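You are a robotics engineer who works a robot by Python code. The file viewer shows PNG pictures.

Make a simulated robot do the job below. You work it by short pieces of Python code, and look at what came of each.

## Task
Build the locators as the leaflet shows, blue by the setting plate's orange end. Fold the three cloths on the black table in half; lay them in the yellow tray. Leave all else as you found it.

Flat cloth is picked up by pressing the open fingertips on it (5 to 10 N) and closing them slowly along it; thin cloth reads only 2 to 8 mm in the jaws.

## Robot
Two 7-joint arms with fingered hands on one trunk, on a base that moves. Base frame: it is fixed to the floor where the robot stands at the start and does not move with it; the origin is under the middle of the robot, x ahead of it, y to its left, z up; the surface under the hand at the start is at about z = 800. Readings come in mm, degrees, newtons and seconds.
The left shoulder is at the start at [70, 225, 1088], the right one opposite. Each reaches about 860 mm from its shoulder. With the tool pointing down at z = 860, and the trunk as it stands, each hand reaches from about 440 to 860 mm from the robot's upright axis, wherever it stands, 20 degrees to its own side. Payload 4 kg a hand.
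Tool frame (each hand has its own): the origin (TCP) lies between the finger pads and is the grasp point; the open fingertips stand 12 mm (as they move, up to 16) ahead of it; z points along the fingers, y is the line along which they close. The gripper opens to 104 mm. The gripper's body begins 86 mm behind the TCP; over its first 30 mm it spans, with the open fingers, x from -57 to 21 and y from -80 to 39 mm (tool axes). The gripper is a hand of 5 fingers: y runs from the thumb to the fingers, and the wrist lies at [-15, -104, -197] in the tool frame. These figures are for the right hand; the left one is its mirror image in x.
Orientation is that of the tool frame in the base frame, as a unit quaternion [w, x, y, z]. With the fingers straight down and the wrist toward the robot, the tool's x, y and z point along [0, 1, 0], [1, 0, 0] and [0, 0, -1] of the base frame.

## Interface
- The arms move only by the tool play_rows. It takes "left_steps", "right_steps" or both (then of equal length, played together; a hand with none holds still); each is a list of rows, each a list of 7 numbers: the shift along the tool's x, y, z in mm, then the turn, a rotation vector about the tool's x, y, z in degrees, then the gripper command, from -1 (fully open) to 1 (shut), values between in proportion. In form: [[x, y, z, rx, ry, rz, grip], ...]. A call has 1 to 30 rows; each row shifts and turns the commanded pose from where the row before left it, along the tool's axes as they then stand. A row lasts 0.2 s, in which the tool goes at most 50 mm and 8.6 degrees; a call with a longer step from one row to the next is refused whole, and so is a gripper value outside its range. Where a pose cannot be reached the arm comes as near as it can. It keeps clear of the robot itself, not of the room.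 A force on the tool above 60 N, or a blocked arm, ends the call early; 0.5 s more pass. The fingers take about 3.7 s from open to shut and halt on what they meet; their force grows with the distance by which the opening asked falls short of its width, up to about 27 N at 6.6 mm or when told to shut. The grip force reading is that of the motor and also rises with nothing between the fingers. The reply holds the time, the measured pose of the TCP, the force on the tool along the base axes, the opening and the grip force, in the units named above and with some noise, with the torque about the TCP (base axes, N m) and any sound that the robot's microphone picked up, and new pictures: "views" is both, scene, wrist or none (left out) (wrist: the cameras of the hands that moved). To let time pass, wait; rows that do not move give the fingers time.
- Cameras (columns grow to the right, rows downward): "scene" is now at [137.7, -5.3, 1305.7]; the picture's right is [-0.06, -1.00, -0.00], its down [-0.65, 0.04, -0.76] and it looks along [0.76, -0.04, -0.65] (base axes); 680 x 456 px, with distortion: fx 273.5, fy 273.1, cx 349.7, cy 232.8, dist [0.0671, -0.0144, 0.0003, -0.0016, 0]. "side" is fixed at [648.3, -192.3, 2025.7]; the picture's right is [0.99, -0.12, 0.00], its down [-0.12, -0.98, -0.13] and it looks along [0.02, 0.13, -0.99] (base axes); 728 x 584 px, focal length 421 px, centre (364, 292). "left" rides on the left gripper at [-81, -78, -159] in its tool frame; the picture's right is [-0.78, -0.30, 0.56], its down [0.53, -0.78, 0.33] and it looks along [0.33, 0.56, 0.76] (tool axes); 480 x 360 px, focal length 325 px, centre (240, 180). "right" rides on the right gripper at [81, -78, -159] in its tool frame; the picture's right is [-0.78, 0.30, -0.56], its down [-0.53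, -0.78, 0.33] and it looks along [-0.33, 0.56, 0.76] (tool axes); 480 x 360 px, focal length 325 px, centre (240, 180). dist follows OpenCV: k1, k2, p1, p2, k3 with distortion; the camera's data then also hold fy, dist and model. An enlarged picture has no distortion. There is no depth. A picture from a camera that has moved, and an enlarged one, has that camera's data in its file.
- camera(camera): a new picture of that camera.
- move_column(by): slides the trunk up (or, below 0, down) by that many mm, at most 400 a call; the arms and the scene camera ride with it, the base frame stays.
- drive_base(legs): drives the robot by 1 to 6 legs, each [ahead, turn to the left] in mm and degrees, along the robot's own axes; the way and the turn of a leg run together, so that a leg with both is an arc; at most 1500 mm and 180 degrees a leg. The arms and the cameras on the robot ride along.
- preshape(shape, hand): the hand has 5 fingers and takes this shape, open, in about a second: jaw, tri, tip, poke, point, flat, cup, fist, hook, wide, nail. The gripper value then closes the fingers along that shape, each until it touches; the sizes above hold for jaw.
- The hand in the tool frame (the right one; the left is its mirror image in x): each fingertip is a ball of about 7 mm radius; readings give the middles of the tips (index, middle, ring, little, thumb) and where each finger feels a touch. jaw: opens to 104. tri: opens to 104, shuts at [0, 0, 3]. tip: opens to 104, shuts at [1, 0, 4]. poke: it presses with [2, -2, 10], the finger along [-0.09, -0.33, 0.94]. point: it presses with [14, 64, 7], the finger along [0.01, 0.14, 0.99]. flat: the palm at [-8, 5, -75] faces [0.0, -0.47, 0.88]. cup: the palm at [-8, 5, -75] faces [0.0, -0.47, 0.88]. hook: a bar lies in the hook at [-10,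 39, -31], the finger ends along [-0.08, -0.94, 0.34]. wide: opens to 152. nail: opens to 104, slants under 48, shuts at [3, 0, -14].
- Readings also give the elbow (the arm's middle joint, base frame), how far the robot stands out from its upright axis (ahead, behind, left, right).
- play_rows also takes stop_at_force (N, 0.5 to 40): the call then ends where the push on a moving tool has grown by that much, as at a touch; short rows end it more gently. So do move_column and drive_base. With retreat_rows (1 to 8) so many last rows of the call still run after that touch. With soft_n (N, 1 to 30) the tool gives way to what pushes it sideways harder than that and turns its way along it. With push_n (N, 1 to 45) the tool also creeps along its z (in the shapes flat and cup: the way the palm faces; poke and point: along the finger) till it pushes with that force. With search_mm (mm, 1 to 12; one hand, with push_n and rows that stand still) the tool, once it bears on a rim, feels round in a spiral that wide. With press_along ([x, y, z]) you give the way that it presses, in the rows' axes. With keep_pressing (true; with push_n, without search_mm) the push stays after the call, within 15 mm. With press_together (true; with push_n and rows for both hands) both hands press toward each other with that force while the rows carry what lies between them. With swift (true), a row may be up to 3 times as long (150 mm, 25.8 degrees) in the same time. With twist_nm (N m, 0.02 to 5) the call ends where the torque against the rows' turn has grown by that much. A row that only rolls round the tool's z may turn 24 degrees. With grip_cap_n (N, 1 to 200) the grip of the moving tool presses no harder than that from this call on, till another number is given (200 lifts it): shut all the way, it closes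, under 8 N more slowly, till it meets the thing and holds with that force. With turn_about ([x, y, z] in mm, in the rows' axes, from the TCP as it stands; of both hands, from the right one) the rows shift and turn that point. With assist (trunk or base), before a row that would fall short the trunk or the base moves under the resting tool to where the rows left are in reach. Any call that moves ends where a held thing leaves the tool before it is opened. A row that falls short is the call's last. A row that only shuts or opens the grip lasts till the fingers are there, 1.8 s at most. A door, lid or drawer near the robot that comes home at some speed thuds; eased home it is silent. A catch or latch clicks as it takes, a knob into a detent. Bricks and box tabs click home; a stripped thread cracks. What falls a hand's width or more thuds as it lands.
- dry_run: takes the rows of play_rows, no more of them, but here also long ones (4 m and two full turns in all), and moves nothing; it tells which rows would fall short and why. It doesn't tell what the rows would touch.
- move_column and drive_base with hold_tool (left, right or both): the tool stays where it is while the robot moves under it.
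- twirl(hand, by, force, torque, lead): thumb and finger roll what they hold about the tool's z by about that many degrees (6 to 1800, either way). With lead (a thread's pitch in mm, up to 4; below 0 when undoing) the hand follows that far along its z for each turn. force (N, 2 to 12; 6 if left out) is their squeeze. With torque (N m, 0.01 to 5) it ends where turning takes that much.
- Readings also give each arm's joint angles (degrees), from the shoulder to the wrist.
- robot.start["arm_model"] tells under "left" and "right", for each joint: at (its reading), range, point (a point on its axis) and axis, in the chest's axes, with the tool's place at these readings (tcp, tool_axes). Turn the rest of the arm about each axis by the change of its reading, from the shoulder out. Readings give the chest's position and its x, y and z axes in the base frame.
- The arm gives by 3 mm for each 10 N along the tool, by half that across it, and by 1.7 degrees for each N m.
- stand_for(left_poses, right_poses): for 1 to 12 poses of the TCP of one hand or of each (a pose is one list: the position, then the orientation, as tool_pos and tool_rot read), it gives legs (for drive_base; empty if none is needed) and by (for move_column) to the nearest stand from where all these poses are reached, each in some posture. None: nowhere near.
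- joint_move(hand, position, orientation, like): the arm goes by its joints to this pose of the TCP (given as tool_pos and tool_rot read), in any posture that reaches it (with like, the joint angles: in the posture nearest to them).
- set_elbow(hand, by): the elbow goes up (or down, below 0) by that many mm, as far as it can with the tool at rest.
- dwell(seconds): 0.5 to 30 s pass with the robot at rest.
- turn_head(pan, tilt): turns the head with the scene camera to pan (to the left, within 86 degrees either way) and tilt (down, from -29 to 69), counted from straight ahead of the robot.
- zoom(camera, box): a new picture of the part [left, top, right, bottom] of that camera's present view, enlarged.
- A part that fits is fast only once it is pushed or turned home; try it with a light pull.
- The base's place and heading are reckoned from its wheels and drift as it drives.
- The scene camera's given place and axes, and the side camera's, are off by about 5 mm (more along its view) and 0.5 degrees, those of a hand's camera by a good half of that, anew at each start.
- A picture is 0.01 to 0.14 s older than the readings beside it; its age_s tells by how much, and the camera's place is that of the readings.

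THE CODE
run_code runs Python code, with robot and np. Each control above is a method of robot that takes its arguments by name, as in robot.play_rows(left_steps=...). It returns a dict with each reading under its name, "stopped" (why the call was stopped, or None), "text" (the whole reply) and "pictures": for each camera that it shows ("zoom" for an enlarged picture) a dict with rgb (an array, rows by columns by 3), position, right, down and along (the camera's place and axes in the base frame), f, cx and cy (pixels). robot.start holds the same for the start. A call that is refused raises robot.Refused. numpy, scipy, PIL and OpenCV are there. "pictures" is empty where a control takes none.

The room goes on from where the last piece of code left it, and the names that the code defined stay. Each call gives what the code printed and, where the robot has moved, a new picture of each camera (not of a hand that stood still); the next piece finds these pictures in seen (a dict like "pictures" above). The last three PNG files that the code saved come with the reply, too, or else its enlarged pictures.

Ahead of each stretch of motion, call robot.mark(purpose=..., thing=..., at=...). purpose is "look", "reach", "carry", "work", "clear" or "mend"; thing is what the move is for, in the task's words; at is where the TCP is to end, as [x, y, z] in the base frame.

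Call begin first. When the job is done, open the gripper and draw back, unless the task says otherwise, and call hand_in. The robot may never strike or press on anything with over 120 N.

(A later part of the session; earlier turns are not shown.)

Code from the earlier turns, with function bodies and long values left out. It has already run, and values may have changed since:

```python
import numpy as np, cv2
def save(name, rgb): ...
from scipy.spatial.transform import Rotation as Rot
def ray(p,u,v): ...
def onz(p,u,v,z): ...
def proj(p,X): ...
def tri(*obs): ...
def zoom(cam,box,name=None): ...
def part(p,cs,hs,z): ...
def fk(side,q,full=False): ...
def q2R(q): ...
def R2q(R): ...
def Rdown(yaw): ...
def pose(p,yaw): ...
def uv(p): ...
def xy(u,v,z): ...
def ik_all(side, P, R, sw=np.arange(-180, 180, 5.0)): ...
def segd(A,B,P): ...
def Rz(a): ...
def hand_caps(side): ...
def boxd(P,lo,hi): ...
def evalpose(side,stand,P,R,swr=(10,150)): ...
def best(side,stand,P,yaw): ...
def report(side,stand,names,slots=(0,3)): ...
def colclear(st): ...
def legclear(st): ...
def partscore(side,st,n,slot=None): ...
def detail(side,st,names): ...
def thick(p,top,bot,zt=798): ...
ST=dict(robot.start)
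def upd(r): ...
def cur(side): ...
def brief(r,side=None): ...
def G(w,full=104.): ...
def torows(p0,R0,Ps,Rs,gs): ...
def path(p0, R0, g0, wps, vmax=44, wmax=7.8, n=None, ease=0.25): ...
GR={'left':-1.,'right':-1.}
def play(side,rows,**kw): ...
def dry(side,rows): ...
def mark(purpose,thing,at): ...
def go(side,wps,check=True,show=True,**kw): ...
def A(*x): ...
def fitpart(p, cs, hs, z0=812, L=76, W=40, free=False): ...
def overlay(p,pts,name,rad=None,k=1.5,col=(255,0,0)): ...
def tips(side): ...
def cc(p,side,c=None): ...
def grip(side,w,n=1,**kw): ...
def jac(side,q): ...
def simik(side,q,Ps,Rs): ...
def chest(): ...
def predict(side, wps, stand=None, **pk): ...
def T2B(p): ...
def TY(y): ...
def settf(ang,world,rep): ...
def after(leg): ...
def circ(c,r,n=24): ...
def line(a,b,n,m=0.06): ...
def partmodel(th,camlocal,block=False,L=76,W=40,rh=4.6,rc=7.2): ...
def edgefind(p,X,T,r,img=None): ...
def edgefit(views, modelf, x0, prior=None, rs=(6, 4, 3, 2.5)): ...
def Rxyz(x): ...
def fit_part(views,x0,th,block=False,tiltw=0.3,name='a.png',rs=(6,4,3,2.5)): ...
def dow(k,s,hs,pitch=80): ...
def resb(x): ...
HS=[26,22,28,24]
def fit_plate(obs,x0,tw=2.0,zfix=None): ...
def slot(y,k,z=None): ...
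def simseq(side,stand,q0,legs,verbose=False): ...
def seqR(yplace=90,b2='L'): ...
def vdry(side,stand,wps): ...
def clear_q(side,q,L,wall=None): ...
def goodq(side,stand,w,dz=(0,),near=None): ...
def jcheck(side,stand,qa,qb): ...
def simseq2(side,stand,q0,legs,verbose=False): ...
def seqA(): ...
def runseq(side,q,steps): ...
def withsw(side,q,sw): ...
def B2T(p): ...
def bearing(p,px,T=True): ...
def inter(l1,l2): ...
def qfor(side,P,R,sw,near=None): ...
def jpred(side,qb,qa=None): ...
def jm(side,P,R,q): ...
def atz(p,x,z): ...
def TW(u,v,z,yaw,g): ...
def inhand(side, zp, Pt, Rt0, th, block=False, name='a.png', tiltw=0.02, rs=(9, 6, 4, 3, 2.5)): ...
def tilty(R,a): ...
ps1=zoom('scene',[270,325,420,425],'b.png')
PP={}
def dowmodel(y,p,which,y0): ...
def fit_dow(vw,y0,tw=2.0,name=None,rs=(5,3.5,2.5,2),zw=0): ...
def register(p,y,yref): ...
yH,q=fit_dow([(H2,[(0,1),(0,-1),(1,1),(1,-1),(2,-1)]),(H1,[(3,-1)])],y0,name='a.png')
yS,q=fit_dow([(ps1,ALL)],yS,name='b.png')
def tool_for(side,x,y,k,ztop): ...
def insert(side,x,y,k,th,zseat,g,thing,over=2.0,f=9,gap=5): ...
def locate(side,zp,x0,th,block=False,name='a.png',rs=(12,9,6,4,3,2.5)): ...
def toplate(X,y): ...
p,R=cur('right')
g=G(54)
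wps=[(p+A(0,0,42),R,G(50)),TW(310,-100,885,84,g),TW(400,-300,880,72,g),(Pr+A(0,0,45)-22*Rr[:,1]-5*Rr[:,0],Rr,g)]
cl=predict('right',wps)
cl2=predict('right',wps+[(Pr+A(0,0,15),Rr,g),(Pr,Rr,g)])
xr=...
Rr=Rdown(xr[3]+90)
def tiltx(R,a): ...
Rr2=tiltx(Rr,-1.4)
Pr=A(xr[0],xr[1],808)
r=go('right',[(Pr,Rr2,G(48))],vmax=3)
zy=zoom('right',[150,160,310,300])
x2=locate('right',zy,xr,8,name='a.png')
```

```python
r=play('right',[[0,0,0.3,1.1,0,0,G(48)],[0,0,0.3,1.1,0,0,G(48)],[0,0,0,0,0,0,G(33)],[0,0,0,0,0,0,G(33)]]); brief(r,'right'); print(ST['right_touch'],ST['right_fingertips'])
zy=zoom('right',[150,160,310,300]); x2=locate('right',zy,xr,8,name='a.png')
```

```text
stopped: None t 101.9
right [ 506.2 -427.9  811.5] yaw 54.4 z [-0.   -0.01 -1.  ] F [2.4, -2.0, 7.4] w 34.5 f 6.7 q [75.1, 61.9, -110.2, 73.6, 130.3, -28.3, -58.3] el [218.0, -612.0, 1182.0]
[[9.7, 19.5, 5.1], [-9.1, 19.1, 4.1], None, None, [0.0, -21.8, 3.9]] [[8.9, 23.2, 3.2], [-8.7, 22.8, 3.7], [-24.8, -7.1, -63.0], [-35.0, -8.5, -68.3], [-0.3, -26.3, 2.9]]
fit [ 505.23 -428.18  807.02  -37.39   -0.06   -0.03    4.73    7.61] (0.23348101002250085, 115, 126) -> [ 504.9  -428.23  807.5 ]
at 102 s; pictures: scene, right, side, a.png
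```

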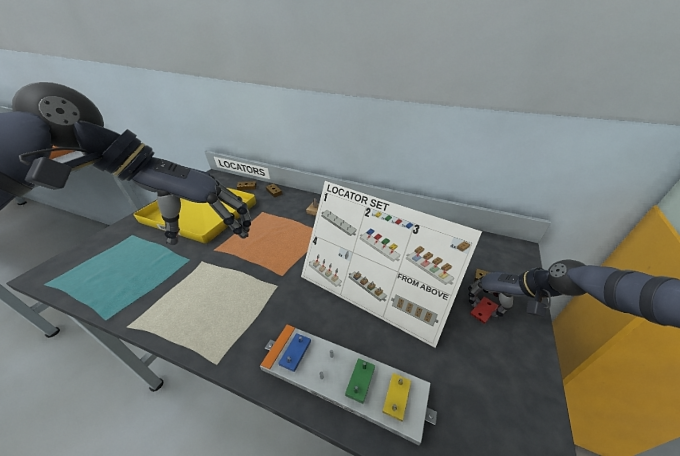

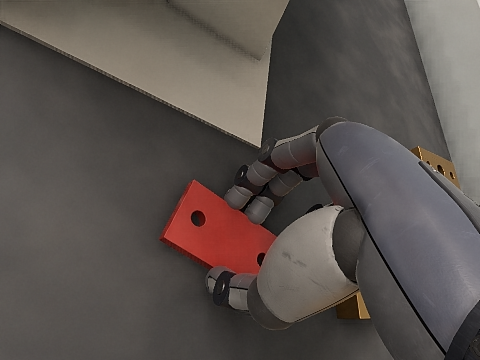

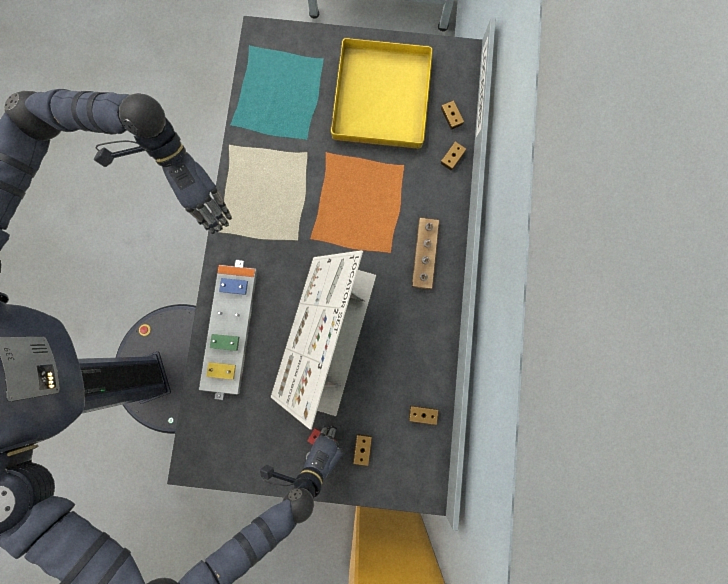

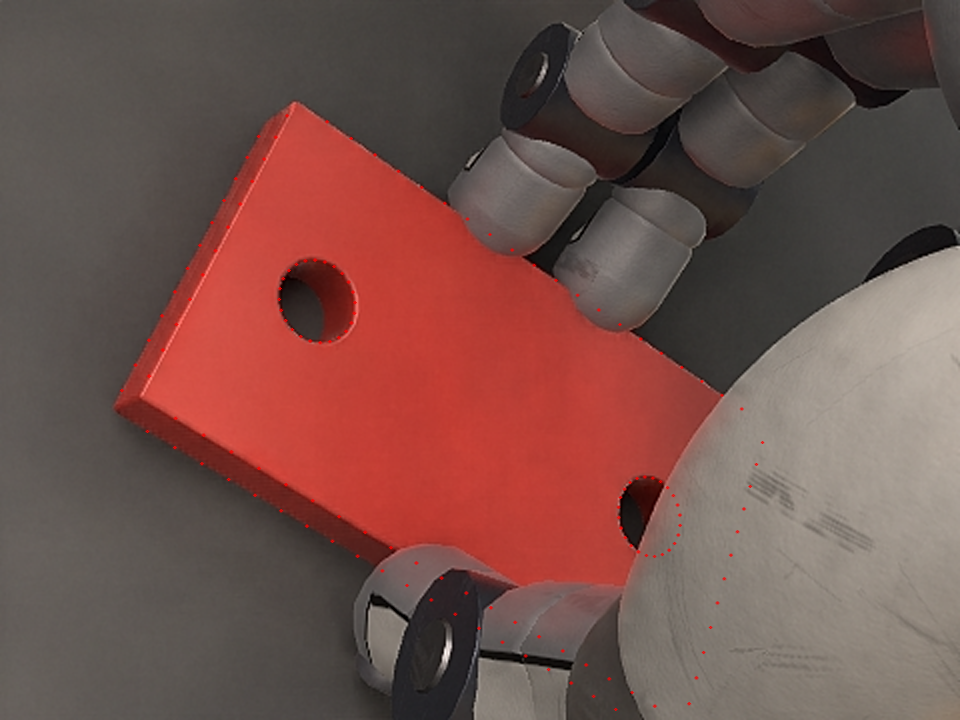

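```python
p,R=cur('right'); xh0=inhand('right',zy,A(0,-1,4),-91.8,7.4,name=None)
mark('carry','red shim',slot(yH,1)+A(0,0,20))
r=go('right',[(p+A(0,0,8),R,G(33)),(p+A(-3,-5,26),R,G(33))],vmax=5); print(ST['right_touch'],ST['right_fingertips'])
zy=zoom('right',[150,160,310,300]); xh=inhand('right',zy,A(0,-1,4),-91.8,7.4,name='a.png')
```

```text
inhand [ 0.65 -0.78  4.4 ] normal [-0.   -0.01 -1.  ] axis [-1.   -0.03  0.  ] [ 505.2  -428.19  807.11  -37.39   -0.16   -0.13    4.74    7.57] (0.2054412048592738, 111, 127)
7 rows
stopped: stopped in row 7 (right hand): the held thing left the tool; the commanded pose is now the measured one t 104.0
right [ 502.5 -432.9  833.6] yaw 54.5 z [-0.01 -0.01 -1.  ] F [2.2, -1.1, -0.3] w 33.2 f 0.0 q [78.6, 64.7, -111.1, 77.2, 126.9, -30.0, -54.6] el [209.0, -623.0, 1194.0]
[[9.7, 19.5, 5.1], [-9.1, 19.1, 4.1], None, None, [0.0, -21.8, 3.9]] [[8.1, 24.2, 3.9], [-8.7, 22.8, 3.7], [-24.4, -7.3, -56.1], [-37.2, -8.2, -61.6], [-0.4, -24.3, 3.2]]
inhand [-1.99  0.95 10.23] normal [ 0.04 -0.06 -1.  ] axis [-1.   -0.08 -0.04] [ 504.6  -433.36  823.36  -40.29    2.91   -2.05    6.63    8.76] (0.26398289790975155, 55, 71)
at 104 s; pictures: scene, right, side, a.png
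```

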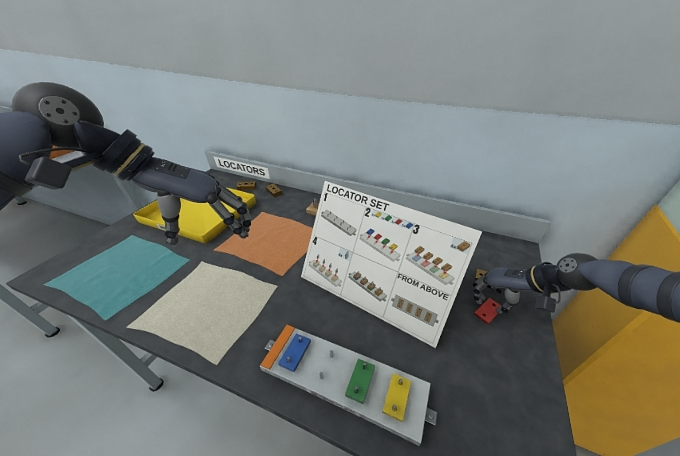

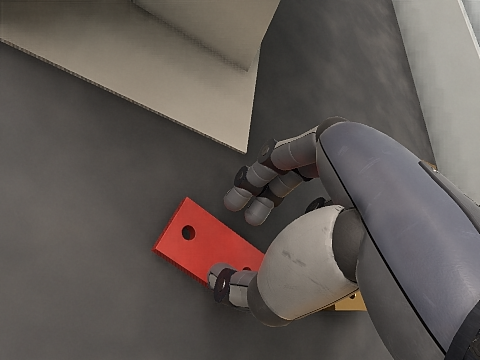

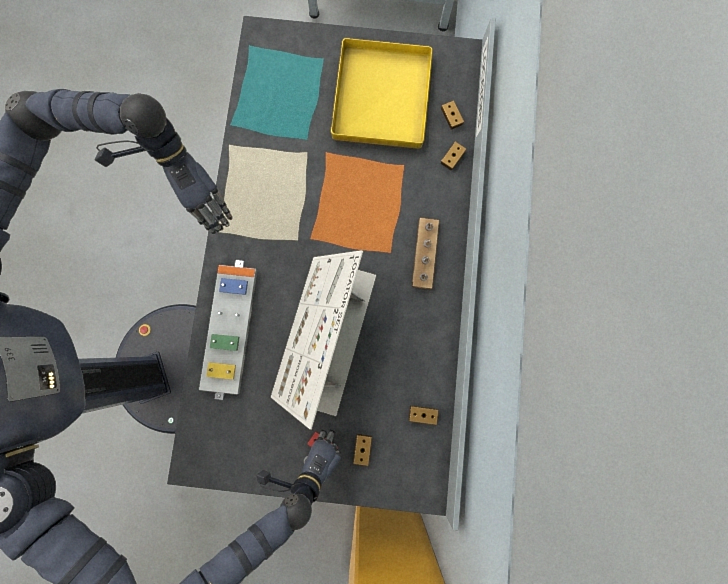

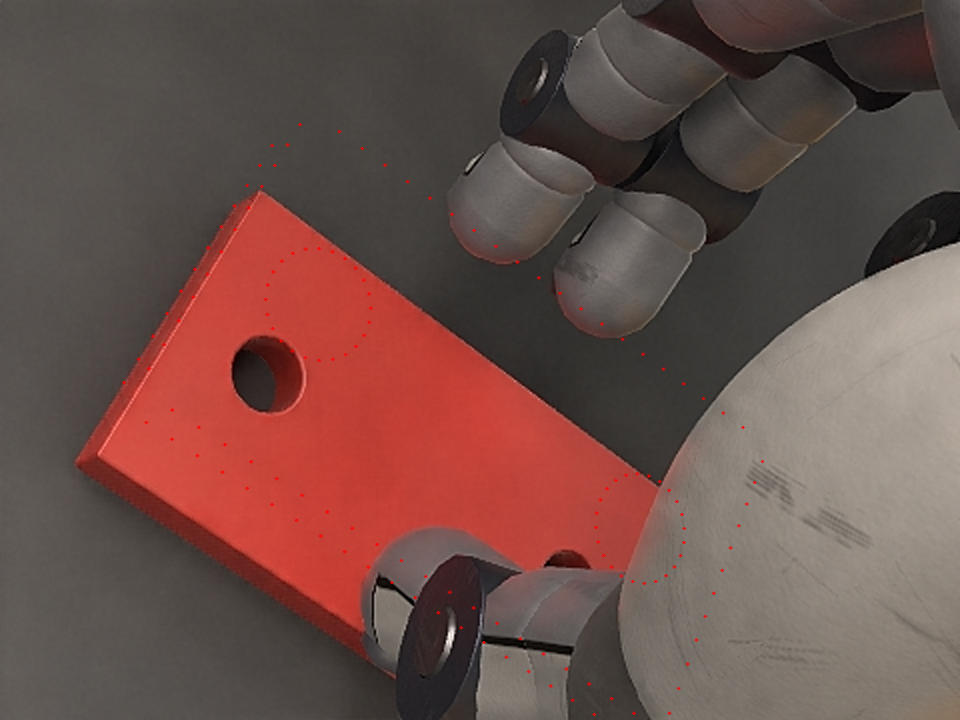

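```python
c=cc(zy,'right'); x0,e=fitpart(c,[(130,96),(50,227)],[(134,187),(281,290)],z0=807.5); print(x0,e)
xr=locate('right',zy,np.r_[atz(c,x0,807.5),x0[3]],8,name='a.png')
mark('mend','red shim',[xr[0],xr[1],800])
r=upd(robot.preshape(shape='nail',hand='right')); GR['right']=-1; print(r['right_fingertips'],r['right_gripper_width'])
r=grip('right',48,2); print(r['right_fingertips'],r['right_gripper_width'])
za=zoom('right',[150,150,330,330],'b.png'); zb=zoom('scene',[460,265,550,335],'c.png')
```

```text
[ 506.82 -438.    802.55  -40.44] 0.4910526507726445
fit [ 504.4  -438.68  806.93  -40.85   -0.07   -0.17    4.75    7.66] (0.01779278569009231, 120, 127) -> [ 504.05 -438.71  807.5 ]
[[0.1, 58.6, 1.1], [-9.0, -4.6, -43.5], [-24.4, -7.3, -56.1], [-37.2, -8.2, -61.6], [0.1, -59.4, 1.7]] 103.4
[[1.6, 30.6, -14.2], [-8.2, -3.8, -47.3], [-25.1, -7.2, -54.8], [-36.6, -7.8, -61.7], [0.6, -31.8, -13.6]] 47.5
at 107 s; pictures: scene, right, side, a.png, b.png, c.png
```

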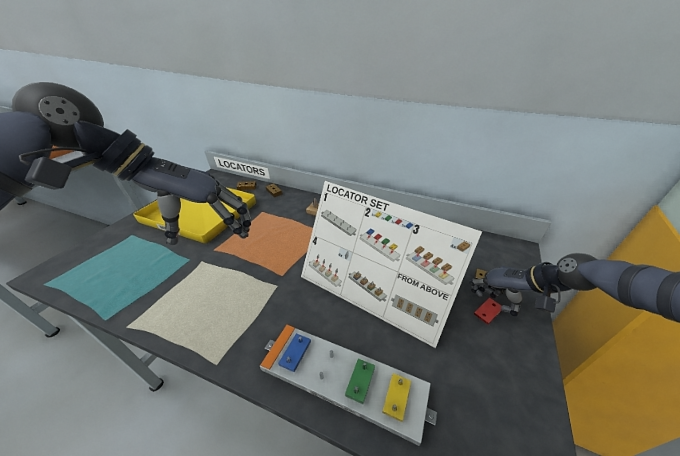

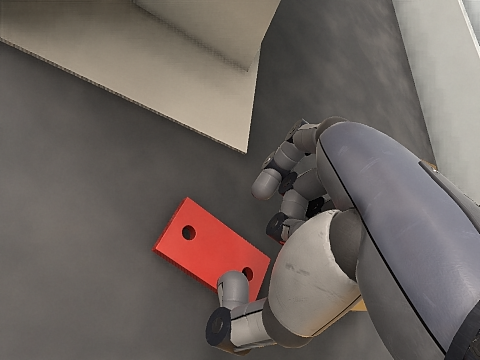

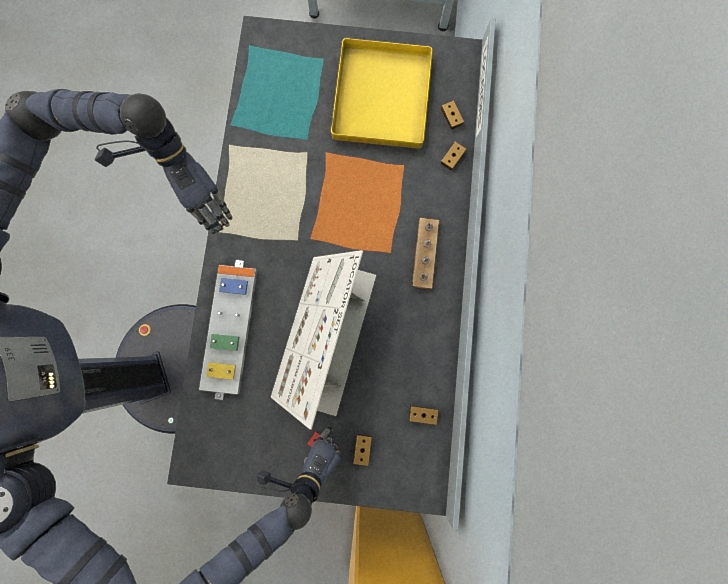

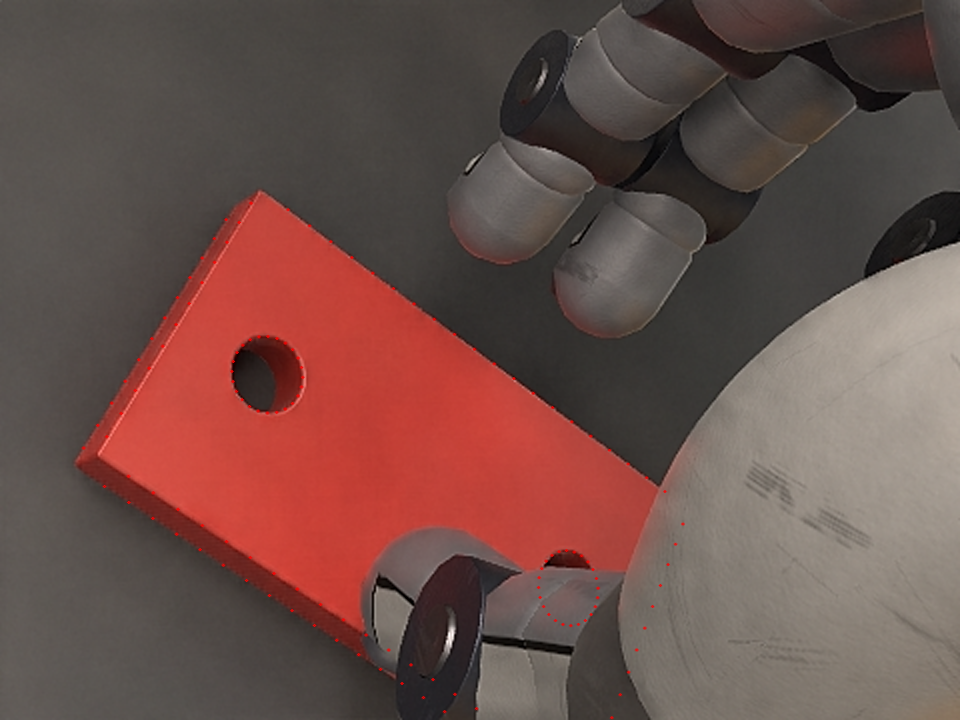

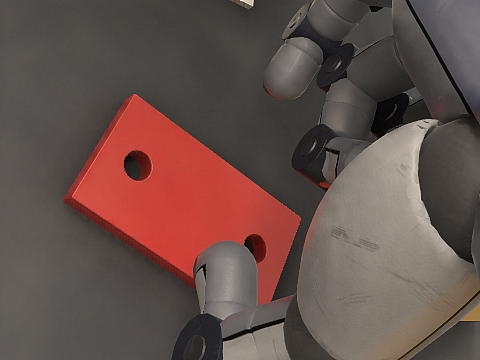

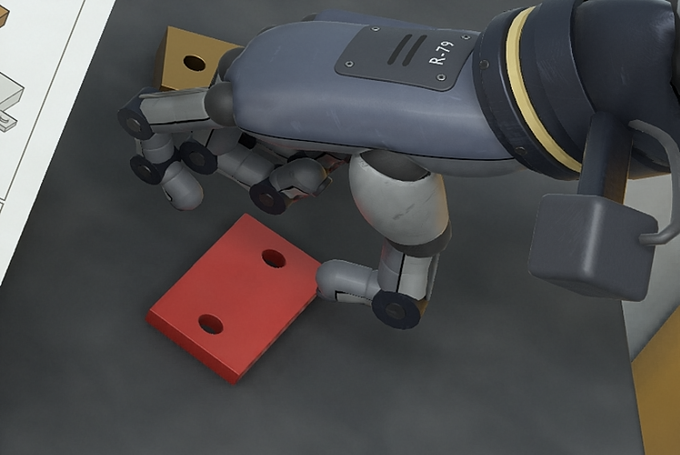

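```python
Rr=Rdown(xr[3]+90); Pr=A(xr[0],xr[1],799)-1.2*Rr[:,0]
mark('reach','red shim',Pr)
r=go('right',[(Pr+A(0,0,14),Rr,G(48)),(Pr,Rr,G(48))],vmax=8)
r=play('right',[[0,0,0,0,0,0,G(48)]]*4,push_n=3); brief(r,'right'); print(r.get('right_touch'),ST['right_fingertips'])
zy=zoom('right',[150,140,330,310]); x2=locate('right',zy,xr,8,name='a.png'); zb=zoom('scene',[460,275,550,345],'b.png')
```

```text
6 rows
stopped: None t 108.3
right [ 504.9 -440.   799.1] yaw 49.3 z [-0.  0. -1.] F [2.4, -1.2, 0.6] w 48.4 f 0.0 q [72.5, 63.0, -109.2, 73.9, 129.1, -24.7, -54.5] el [211.0, -617.0, 1176.0]
stopped: None t 109.4
right [ 505.2 -439.5  795.6] yaw 49.3 z [-0.  0. -1.] F [2.4, -0.8, 1.1] w 48.4 f 0.1 q [71.8, 62.7, -108.7, 73.4, 129.5, -24.6, -55.1] el [212.0, -616.0, 1174.0]
None [[1.6, 30.6, -14.2], [-8.2, -3.8, -47.3], [-25.1, -7.2, -54.8], [-36.6, -7.8, -61.7], [0.6, -31.8, -13.6]]
fit [ 504.02 -438.69  807.24  -40.81   -0.28   -0.1     4.7     7.49] (0.04570589699211605, 122, 132) -> [ 503.83 -438.7   807.5 ]
at 109 s; pictures: scene, right, side, a.png, b.png
```

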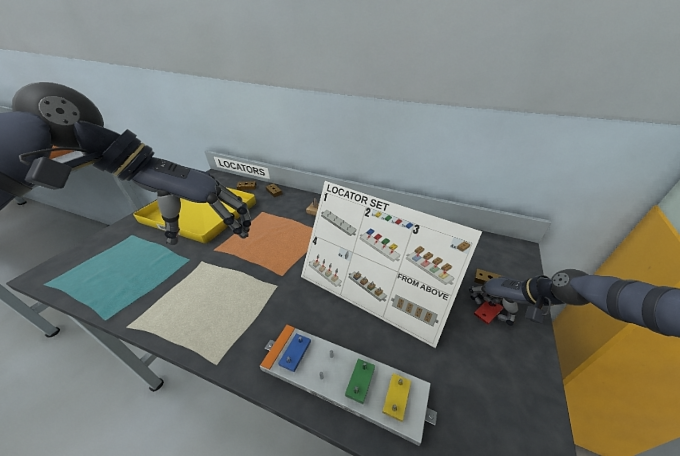

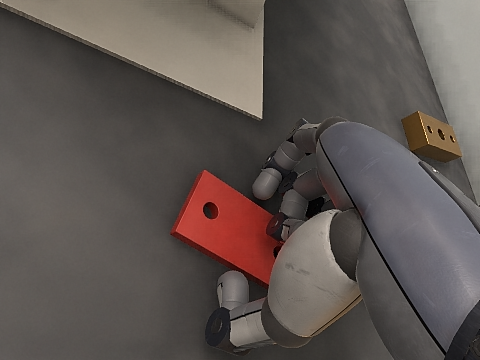

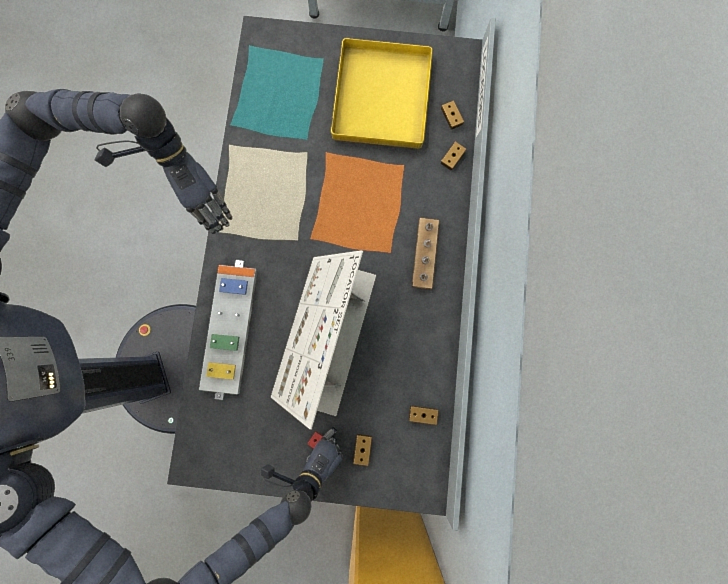

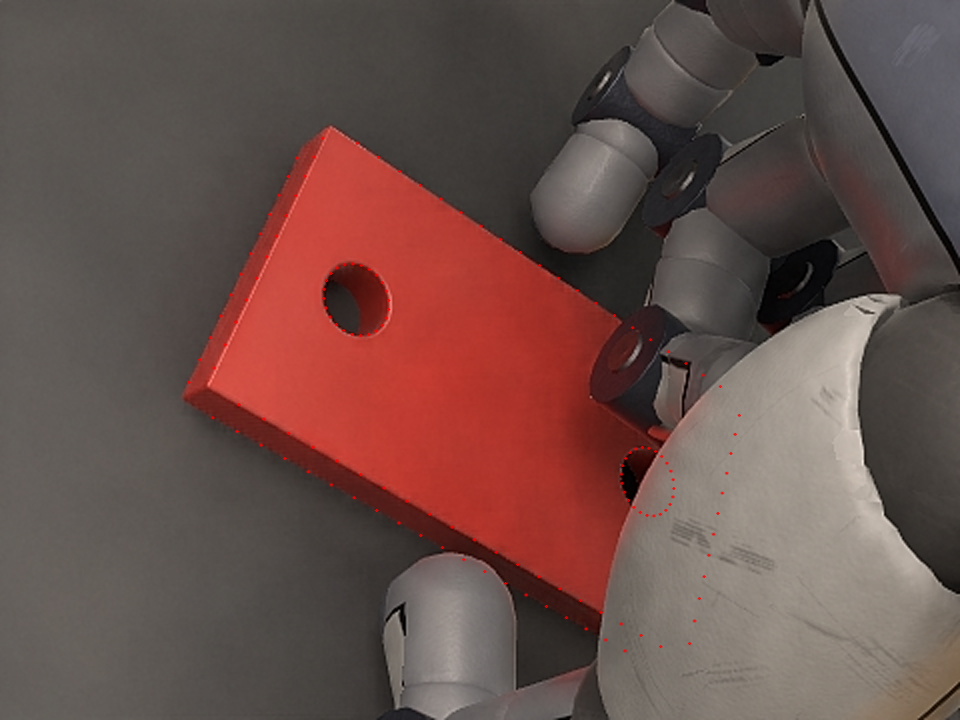

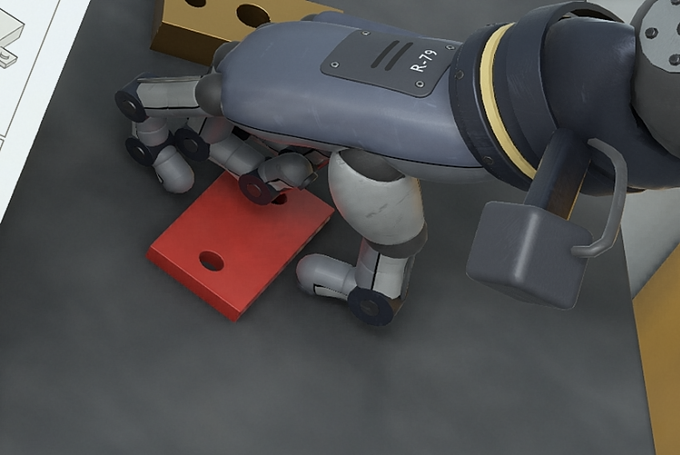

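```python
r=play('right',[[0,0,0,0,0,0,G(48)]]*5,push_n=4.5); brief(r,'right'); print(r.get('right_touch'),ST['right_fingertips'])
if r.get('right_touch'):
    r=play('right',[[0,0,0,0,0,0,1]]*2,push_n=4,grip_cap_n=6); brief(r,'right'); print(r.get('right_touch'),ST['right_fingertips'])
zy=zoom('right',[150,140,330,310]); x2=locate('right',zy,xr,8,name='a.png'); zb=zoom('scene',[460,275,550,345],'b.png')
```

```text
stopped: None t 110.7
right [ 505.3 -439.3  793.8] yaw 49.3 z [-0.  0. -1.] F [1.7, -0.7, 5.1] w 47.5 f 0.0 q [71.2, 62.4, -108.3, 72.9, 129.7, -24.6, -55.5] el [212.0, -615.0, 1172.0]
[[4.0, 28.2, -6.3], None, None, None, [-3.6, -25.8, -6.2]] [[1.6, 30.6, -14.2], [-8.2, -3.8, -47.3], [-25.1, -7.2, -54.8], [-36.6, -7.8, -61.7], [0.6, -31.8, -13.6]]
stopped: None t 112.6
right [ 505.  -439.7  792.5] yaw 49.3 z [-0.  0. -1.] F [1.0, -1.5, 4.9] w 36.1 f 5.8 q [70.8, 62.4, -107.9, 72.7, 129.9, -24.5, -55.9] el [212.0, -615.0, 1171.0]
[[2.4, 20.1, -11.7], None, None, None, [0.6, -21.3, -11.5]] [[2.4, 24.9, -14.3], [-8.8, -3.0, -57.1], [-23.3, -5.4, -63.5], [-36.2, -7.5, -70.1], [1.9, -25.7, -14.9]]
fit [ 503.86 -438.78  806.82  -40.82    0.02    0.04    4.74    7.38] (0.033762386386395955, 114, 124) -> [ 503.33 -438.82  807.5 ]
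at 113 s; pictures: scene, right, side, a.png, b.png
```

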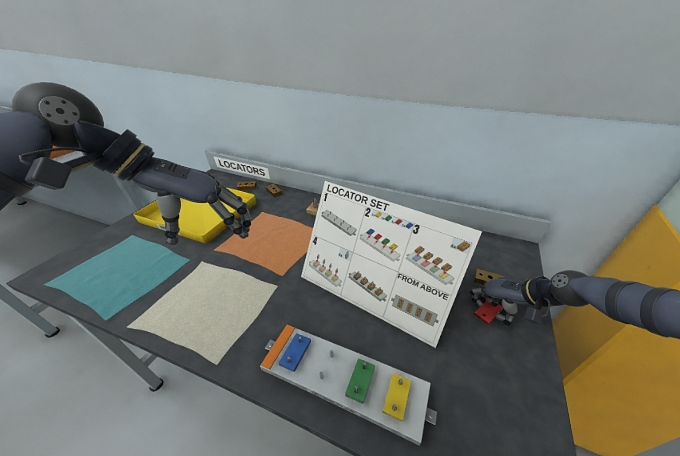

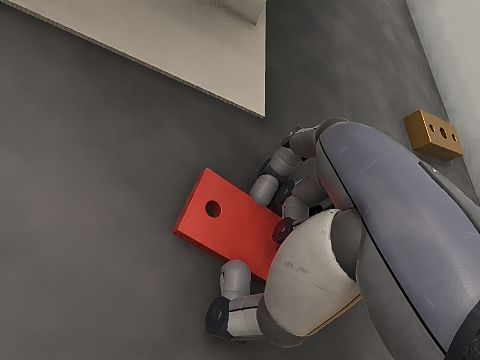

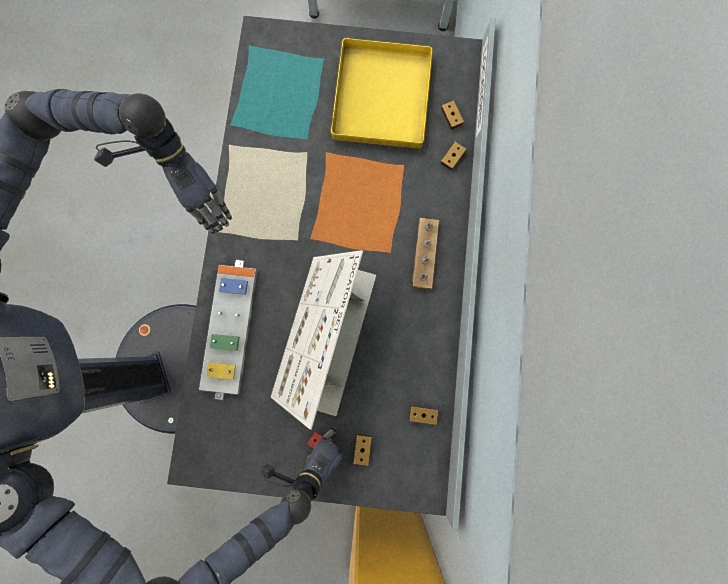

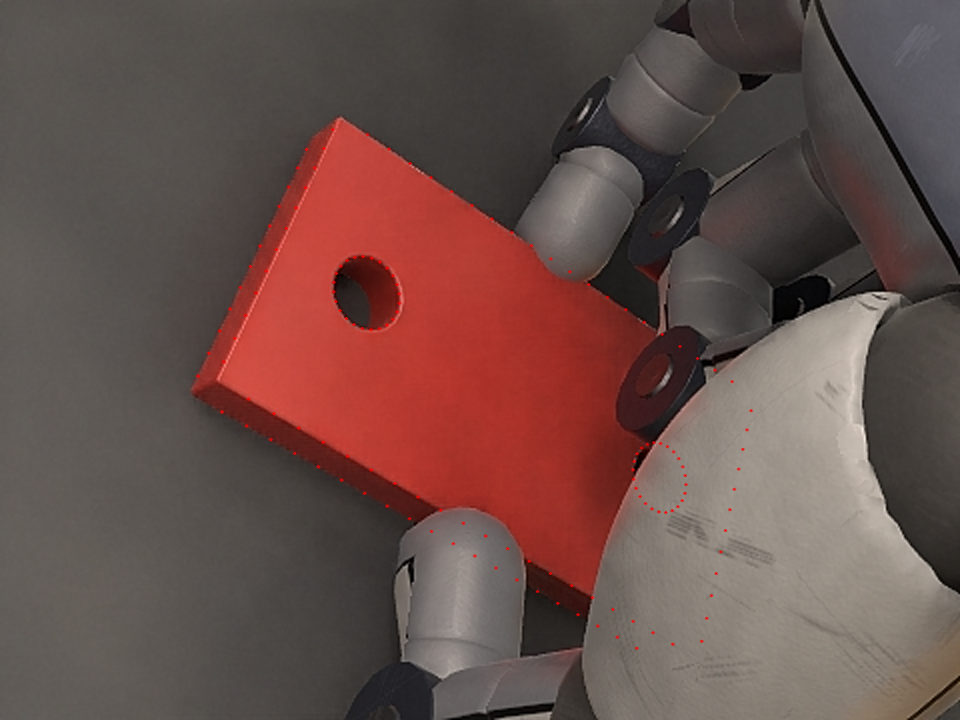

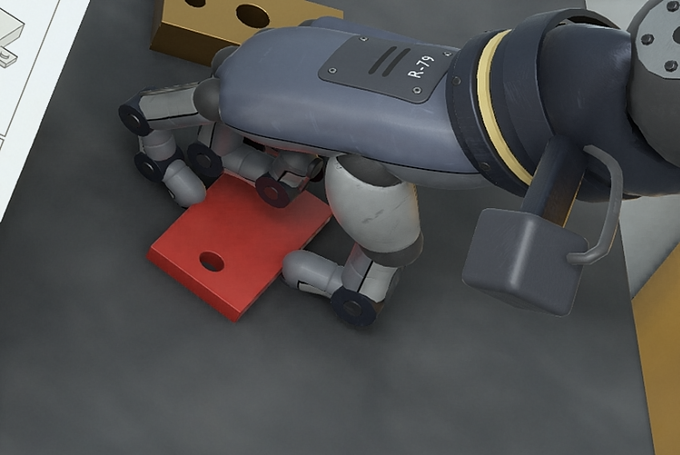

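```python
mark('carry','red shim',slot(yH,1)+A(0,0,5))
r=play('right',[[0,0,-4,0,0,0,1]]+[[0,0,-7,0,0,0,1]]*3); brief(r,'right'); print(r.get('right_touch'),ST['right_fingertips'])
zy=zoom('right',[150,140,330,310]); xh=inhand('right',zy,A(1.6,0,-14.5),-90,7.4,name='a.png'); zb=zoom('scene',[460,270,550,340],'b.png')
```

```text
stopped: None t 113.9
right [ 504.6 -439.5  815.8] yaw 49.3 z [-0.01  0.   -1.  ] F [1.0, -1.1, 0.2] w 35.6 f 5.6 q [75.1, 64.5, -109.7, 76.4, 125.7, -25.8, -50.7] el [207.0, -622.0, 1185.0]
[[1.9, 20.1, -14.0], None, None, None, [1.3, -19.8, -13.0]] [[1.5, 25.1, -13.8], [-9.2, -1.6, -59.5], [-25.4, -4.5, -65.8], [-36.7, -6.2, -71.5], [1.9, -25.7, -14.9]]
inhand [  1.76  -0.39 -14.54] normal [ 0.01  0.01 -1.  ] axis [-1.   -0.   -0.01] [ 503.09 -438.68  830.35  -40.78   -0.5    -0.34    4.75    7.26] (0.22390245077080406, 112, 124)
at 114 s; pictures: scene, right, side, a.png, b.png
```

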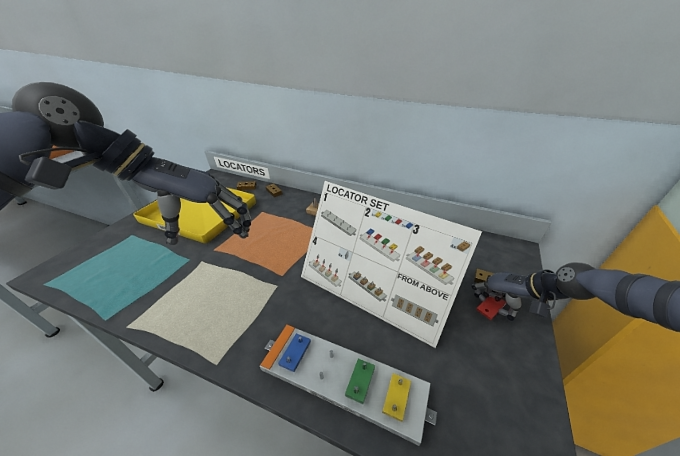

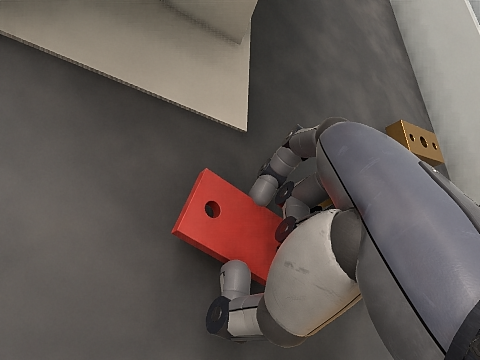

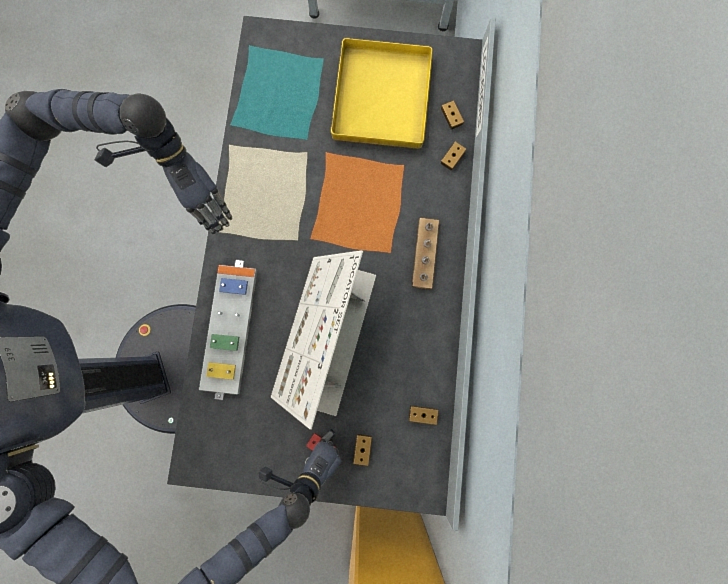

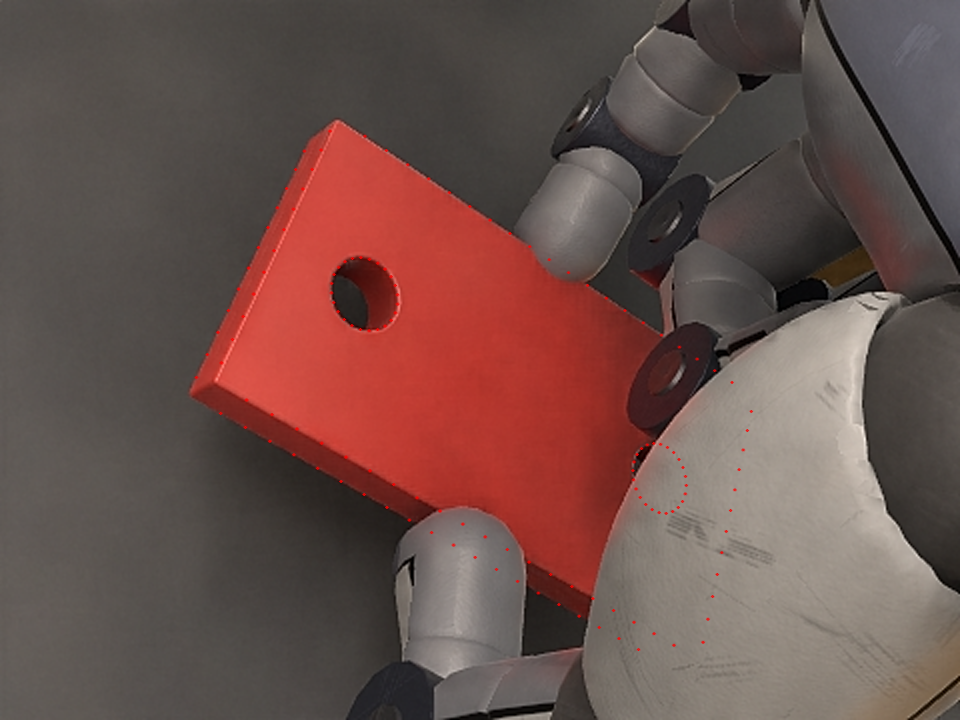

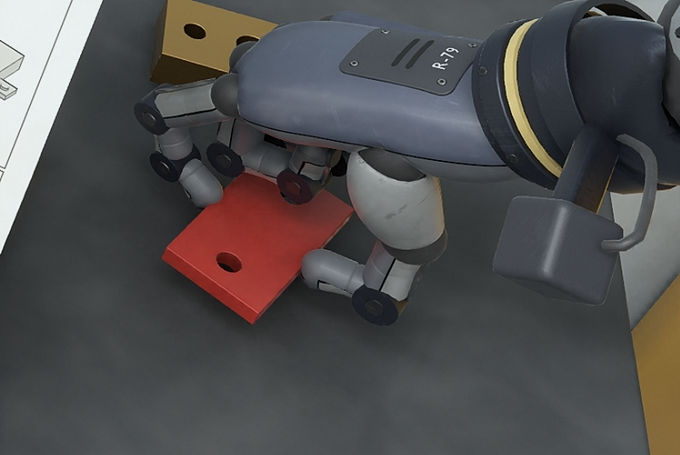

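```python
g=1; p,R=cur('right'); S_=slot(yH,1); Rt=Rdown(yH[3]+90); Pt=A(S_[0],S_[1],846)-Rt@A(1.76,-0.4,0)
wps=[TW(520,-335,830,66,g),TW(390,-300,850,72,g),TW(305,-130,864,84,g),(Pt+A(0,0,14)-22*Rt[:,1],Rt,g),(Pt,Rt,g)]
cl=predict('right',wps,vmax=32); print(cl[:,0].round())
if cl[:,:2].min()>25:
    r=go('right',wps,vmax=32); print(r.get('right_touch'))
    h1=zoom('right',[150,140,330,310]); xh=inhand('right',h1,A(1.76,-0.4,-14.5),-90,7.4)
    h7=zoom('scene',[265,325,385,415],'b.png')
```

```text
rows 20 hand clr 32 arm clr 148 jointmargin 14 err 0 elbowz 1153 q [  76.   27. -109.  109.   46.  -38.   37.] el [ 308. -437. 1153.]
[103.  91.  77.  67.  57.  51.  44.  36.  32.  39.  57.  75.  92. 105. 116. 126. 134. 142. 145. 144.]
20 rows
stopped: None t 118.3
right [282.2 -43.  843.5] yaw 77.1 z [ 0.01 -0.   -1.  ] F [1.8, -1.4, -0.1] w 35.6 f 6.2 q [74.2, 27.1, -107.5, 108.6, 45.3, -39.5, 36.4] el [306.0, -439.0, 1144.0]
[[1.9, 20.1, -13.9], None, None, None, [1.1, -19.9, -12.4]]
inhand [  1.79  -0.41 -14.47] normal [ 0.01  0.02 -1.  ] axis [-1.   -0.01 -0.01] [280.26 -42.96 857.96 -13.41  -1.14  -1.34   4.9    6.97] (0.25009580136428466, 106, 120)
at 118 s; pictures: scene, right, side, a.png, b.png
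```

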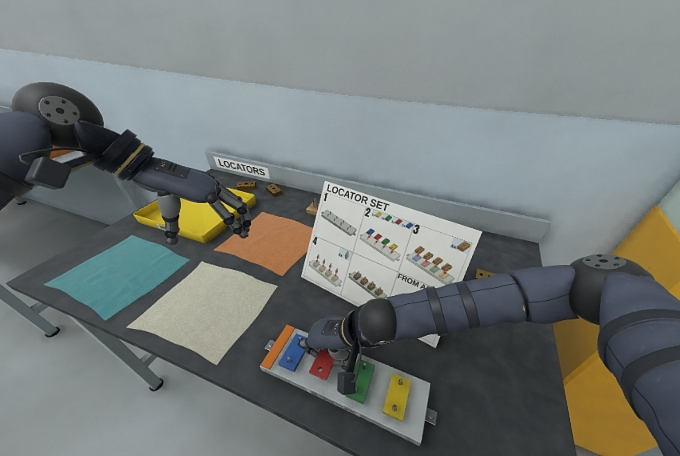

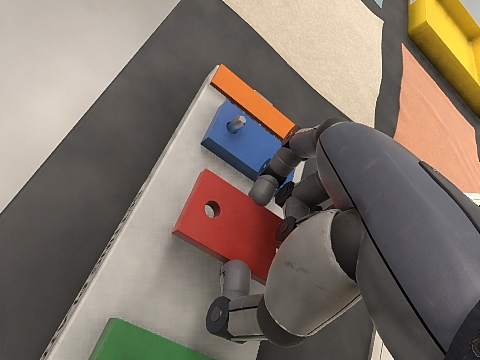

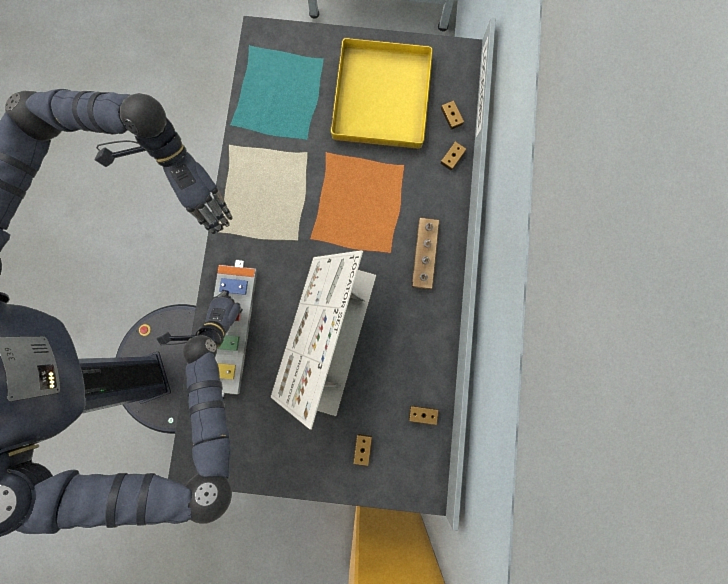

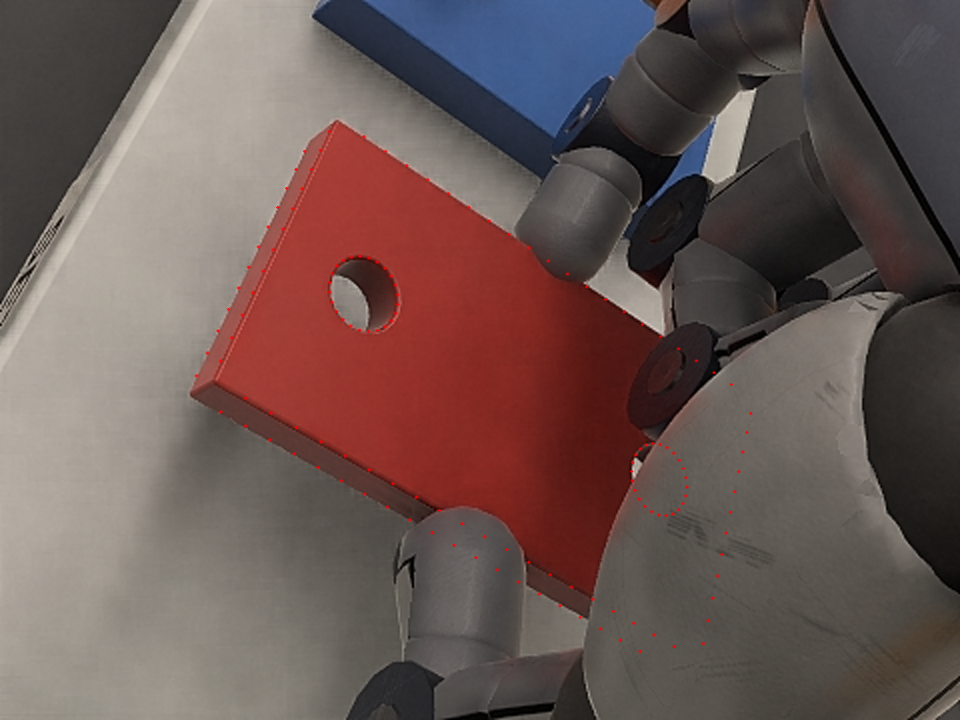

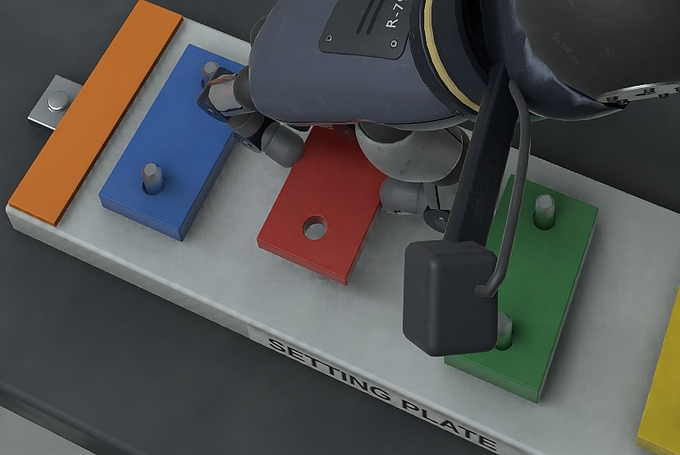

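```python
COV=[12,0,14,10]
yS2,q=fit_dow([(h7,[(0,-1),(2,1)]),(ps1,[(1,1),(1,-1),(2,1),(2,-1),(3,1),(3,-1),(0,1),(0,-1)])],yS); print(yS2,q)
H7=register(h7,yS2,yH)
print('near hole scene',onz(H7,315,227.5,xh[2]+0.3),' hand',Rxyz(xh)@A(-25,0,0)+xh[:3],' dowel',Rxyz(yH)@dow(1,-1,HS)+yH[:3])
xh2=xh.copy(); xh2[4:6]*=0.6
if np.linalg.norm((onz(H7,315,227.5,xh[2])-(Rxyz(xh)@A(-25,0,0)+xh[:3]))[:2])<1.3:
    r=insert('right',xh2,yH,1,8,820,1,'red shim',over=-0.8,f=5,gap=4)
    h1=zoom('right',[150,140,330,310],'a.png'); h7=zoom('scene',[265,325,385,415],'b.png')
```

```text
[265.62 -86.82 819.09 -12.59  -0.24   0.26] (0.2401678755964101, 240, 255)
near hole scene [255.55 -37.42 858.26]  hand [255.94 -37.17 857.38]  dowel [255.36 -38.05 841.79]
8 rows
stopped: None t 120.2
right [281.5 -43.3 814.8] yaw 77.4 z [-0.01  0.01 -1.  ] F [3.0, -1.5, 0.4] w 35.6 f 5.9 q [71.2, 26.6, -109.1, 104.9, 42.7, -35.3, 36.2] el [301.0, -437.0, 1129.0]
seat expected [281.51 -43.43 813.52] got [-0.01  0.13  1.28] [[1.7, 19.2, -13.6], None, None, None, [1.1, -20.3, -13.5]]
at 120 s; pictures: scene, right, side, a.png, b.png
```

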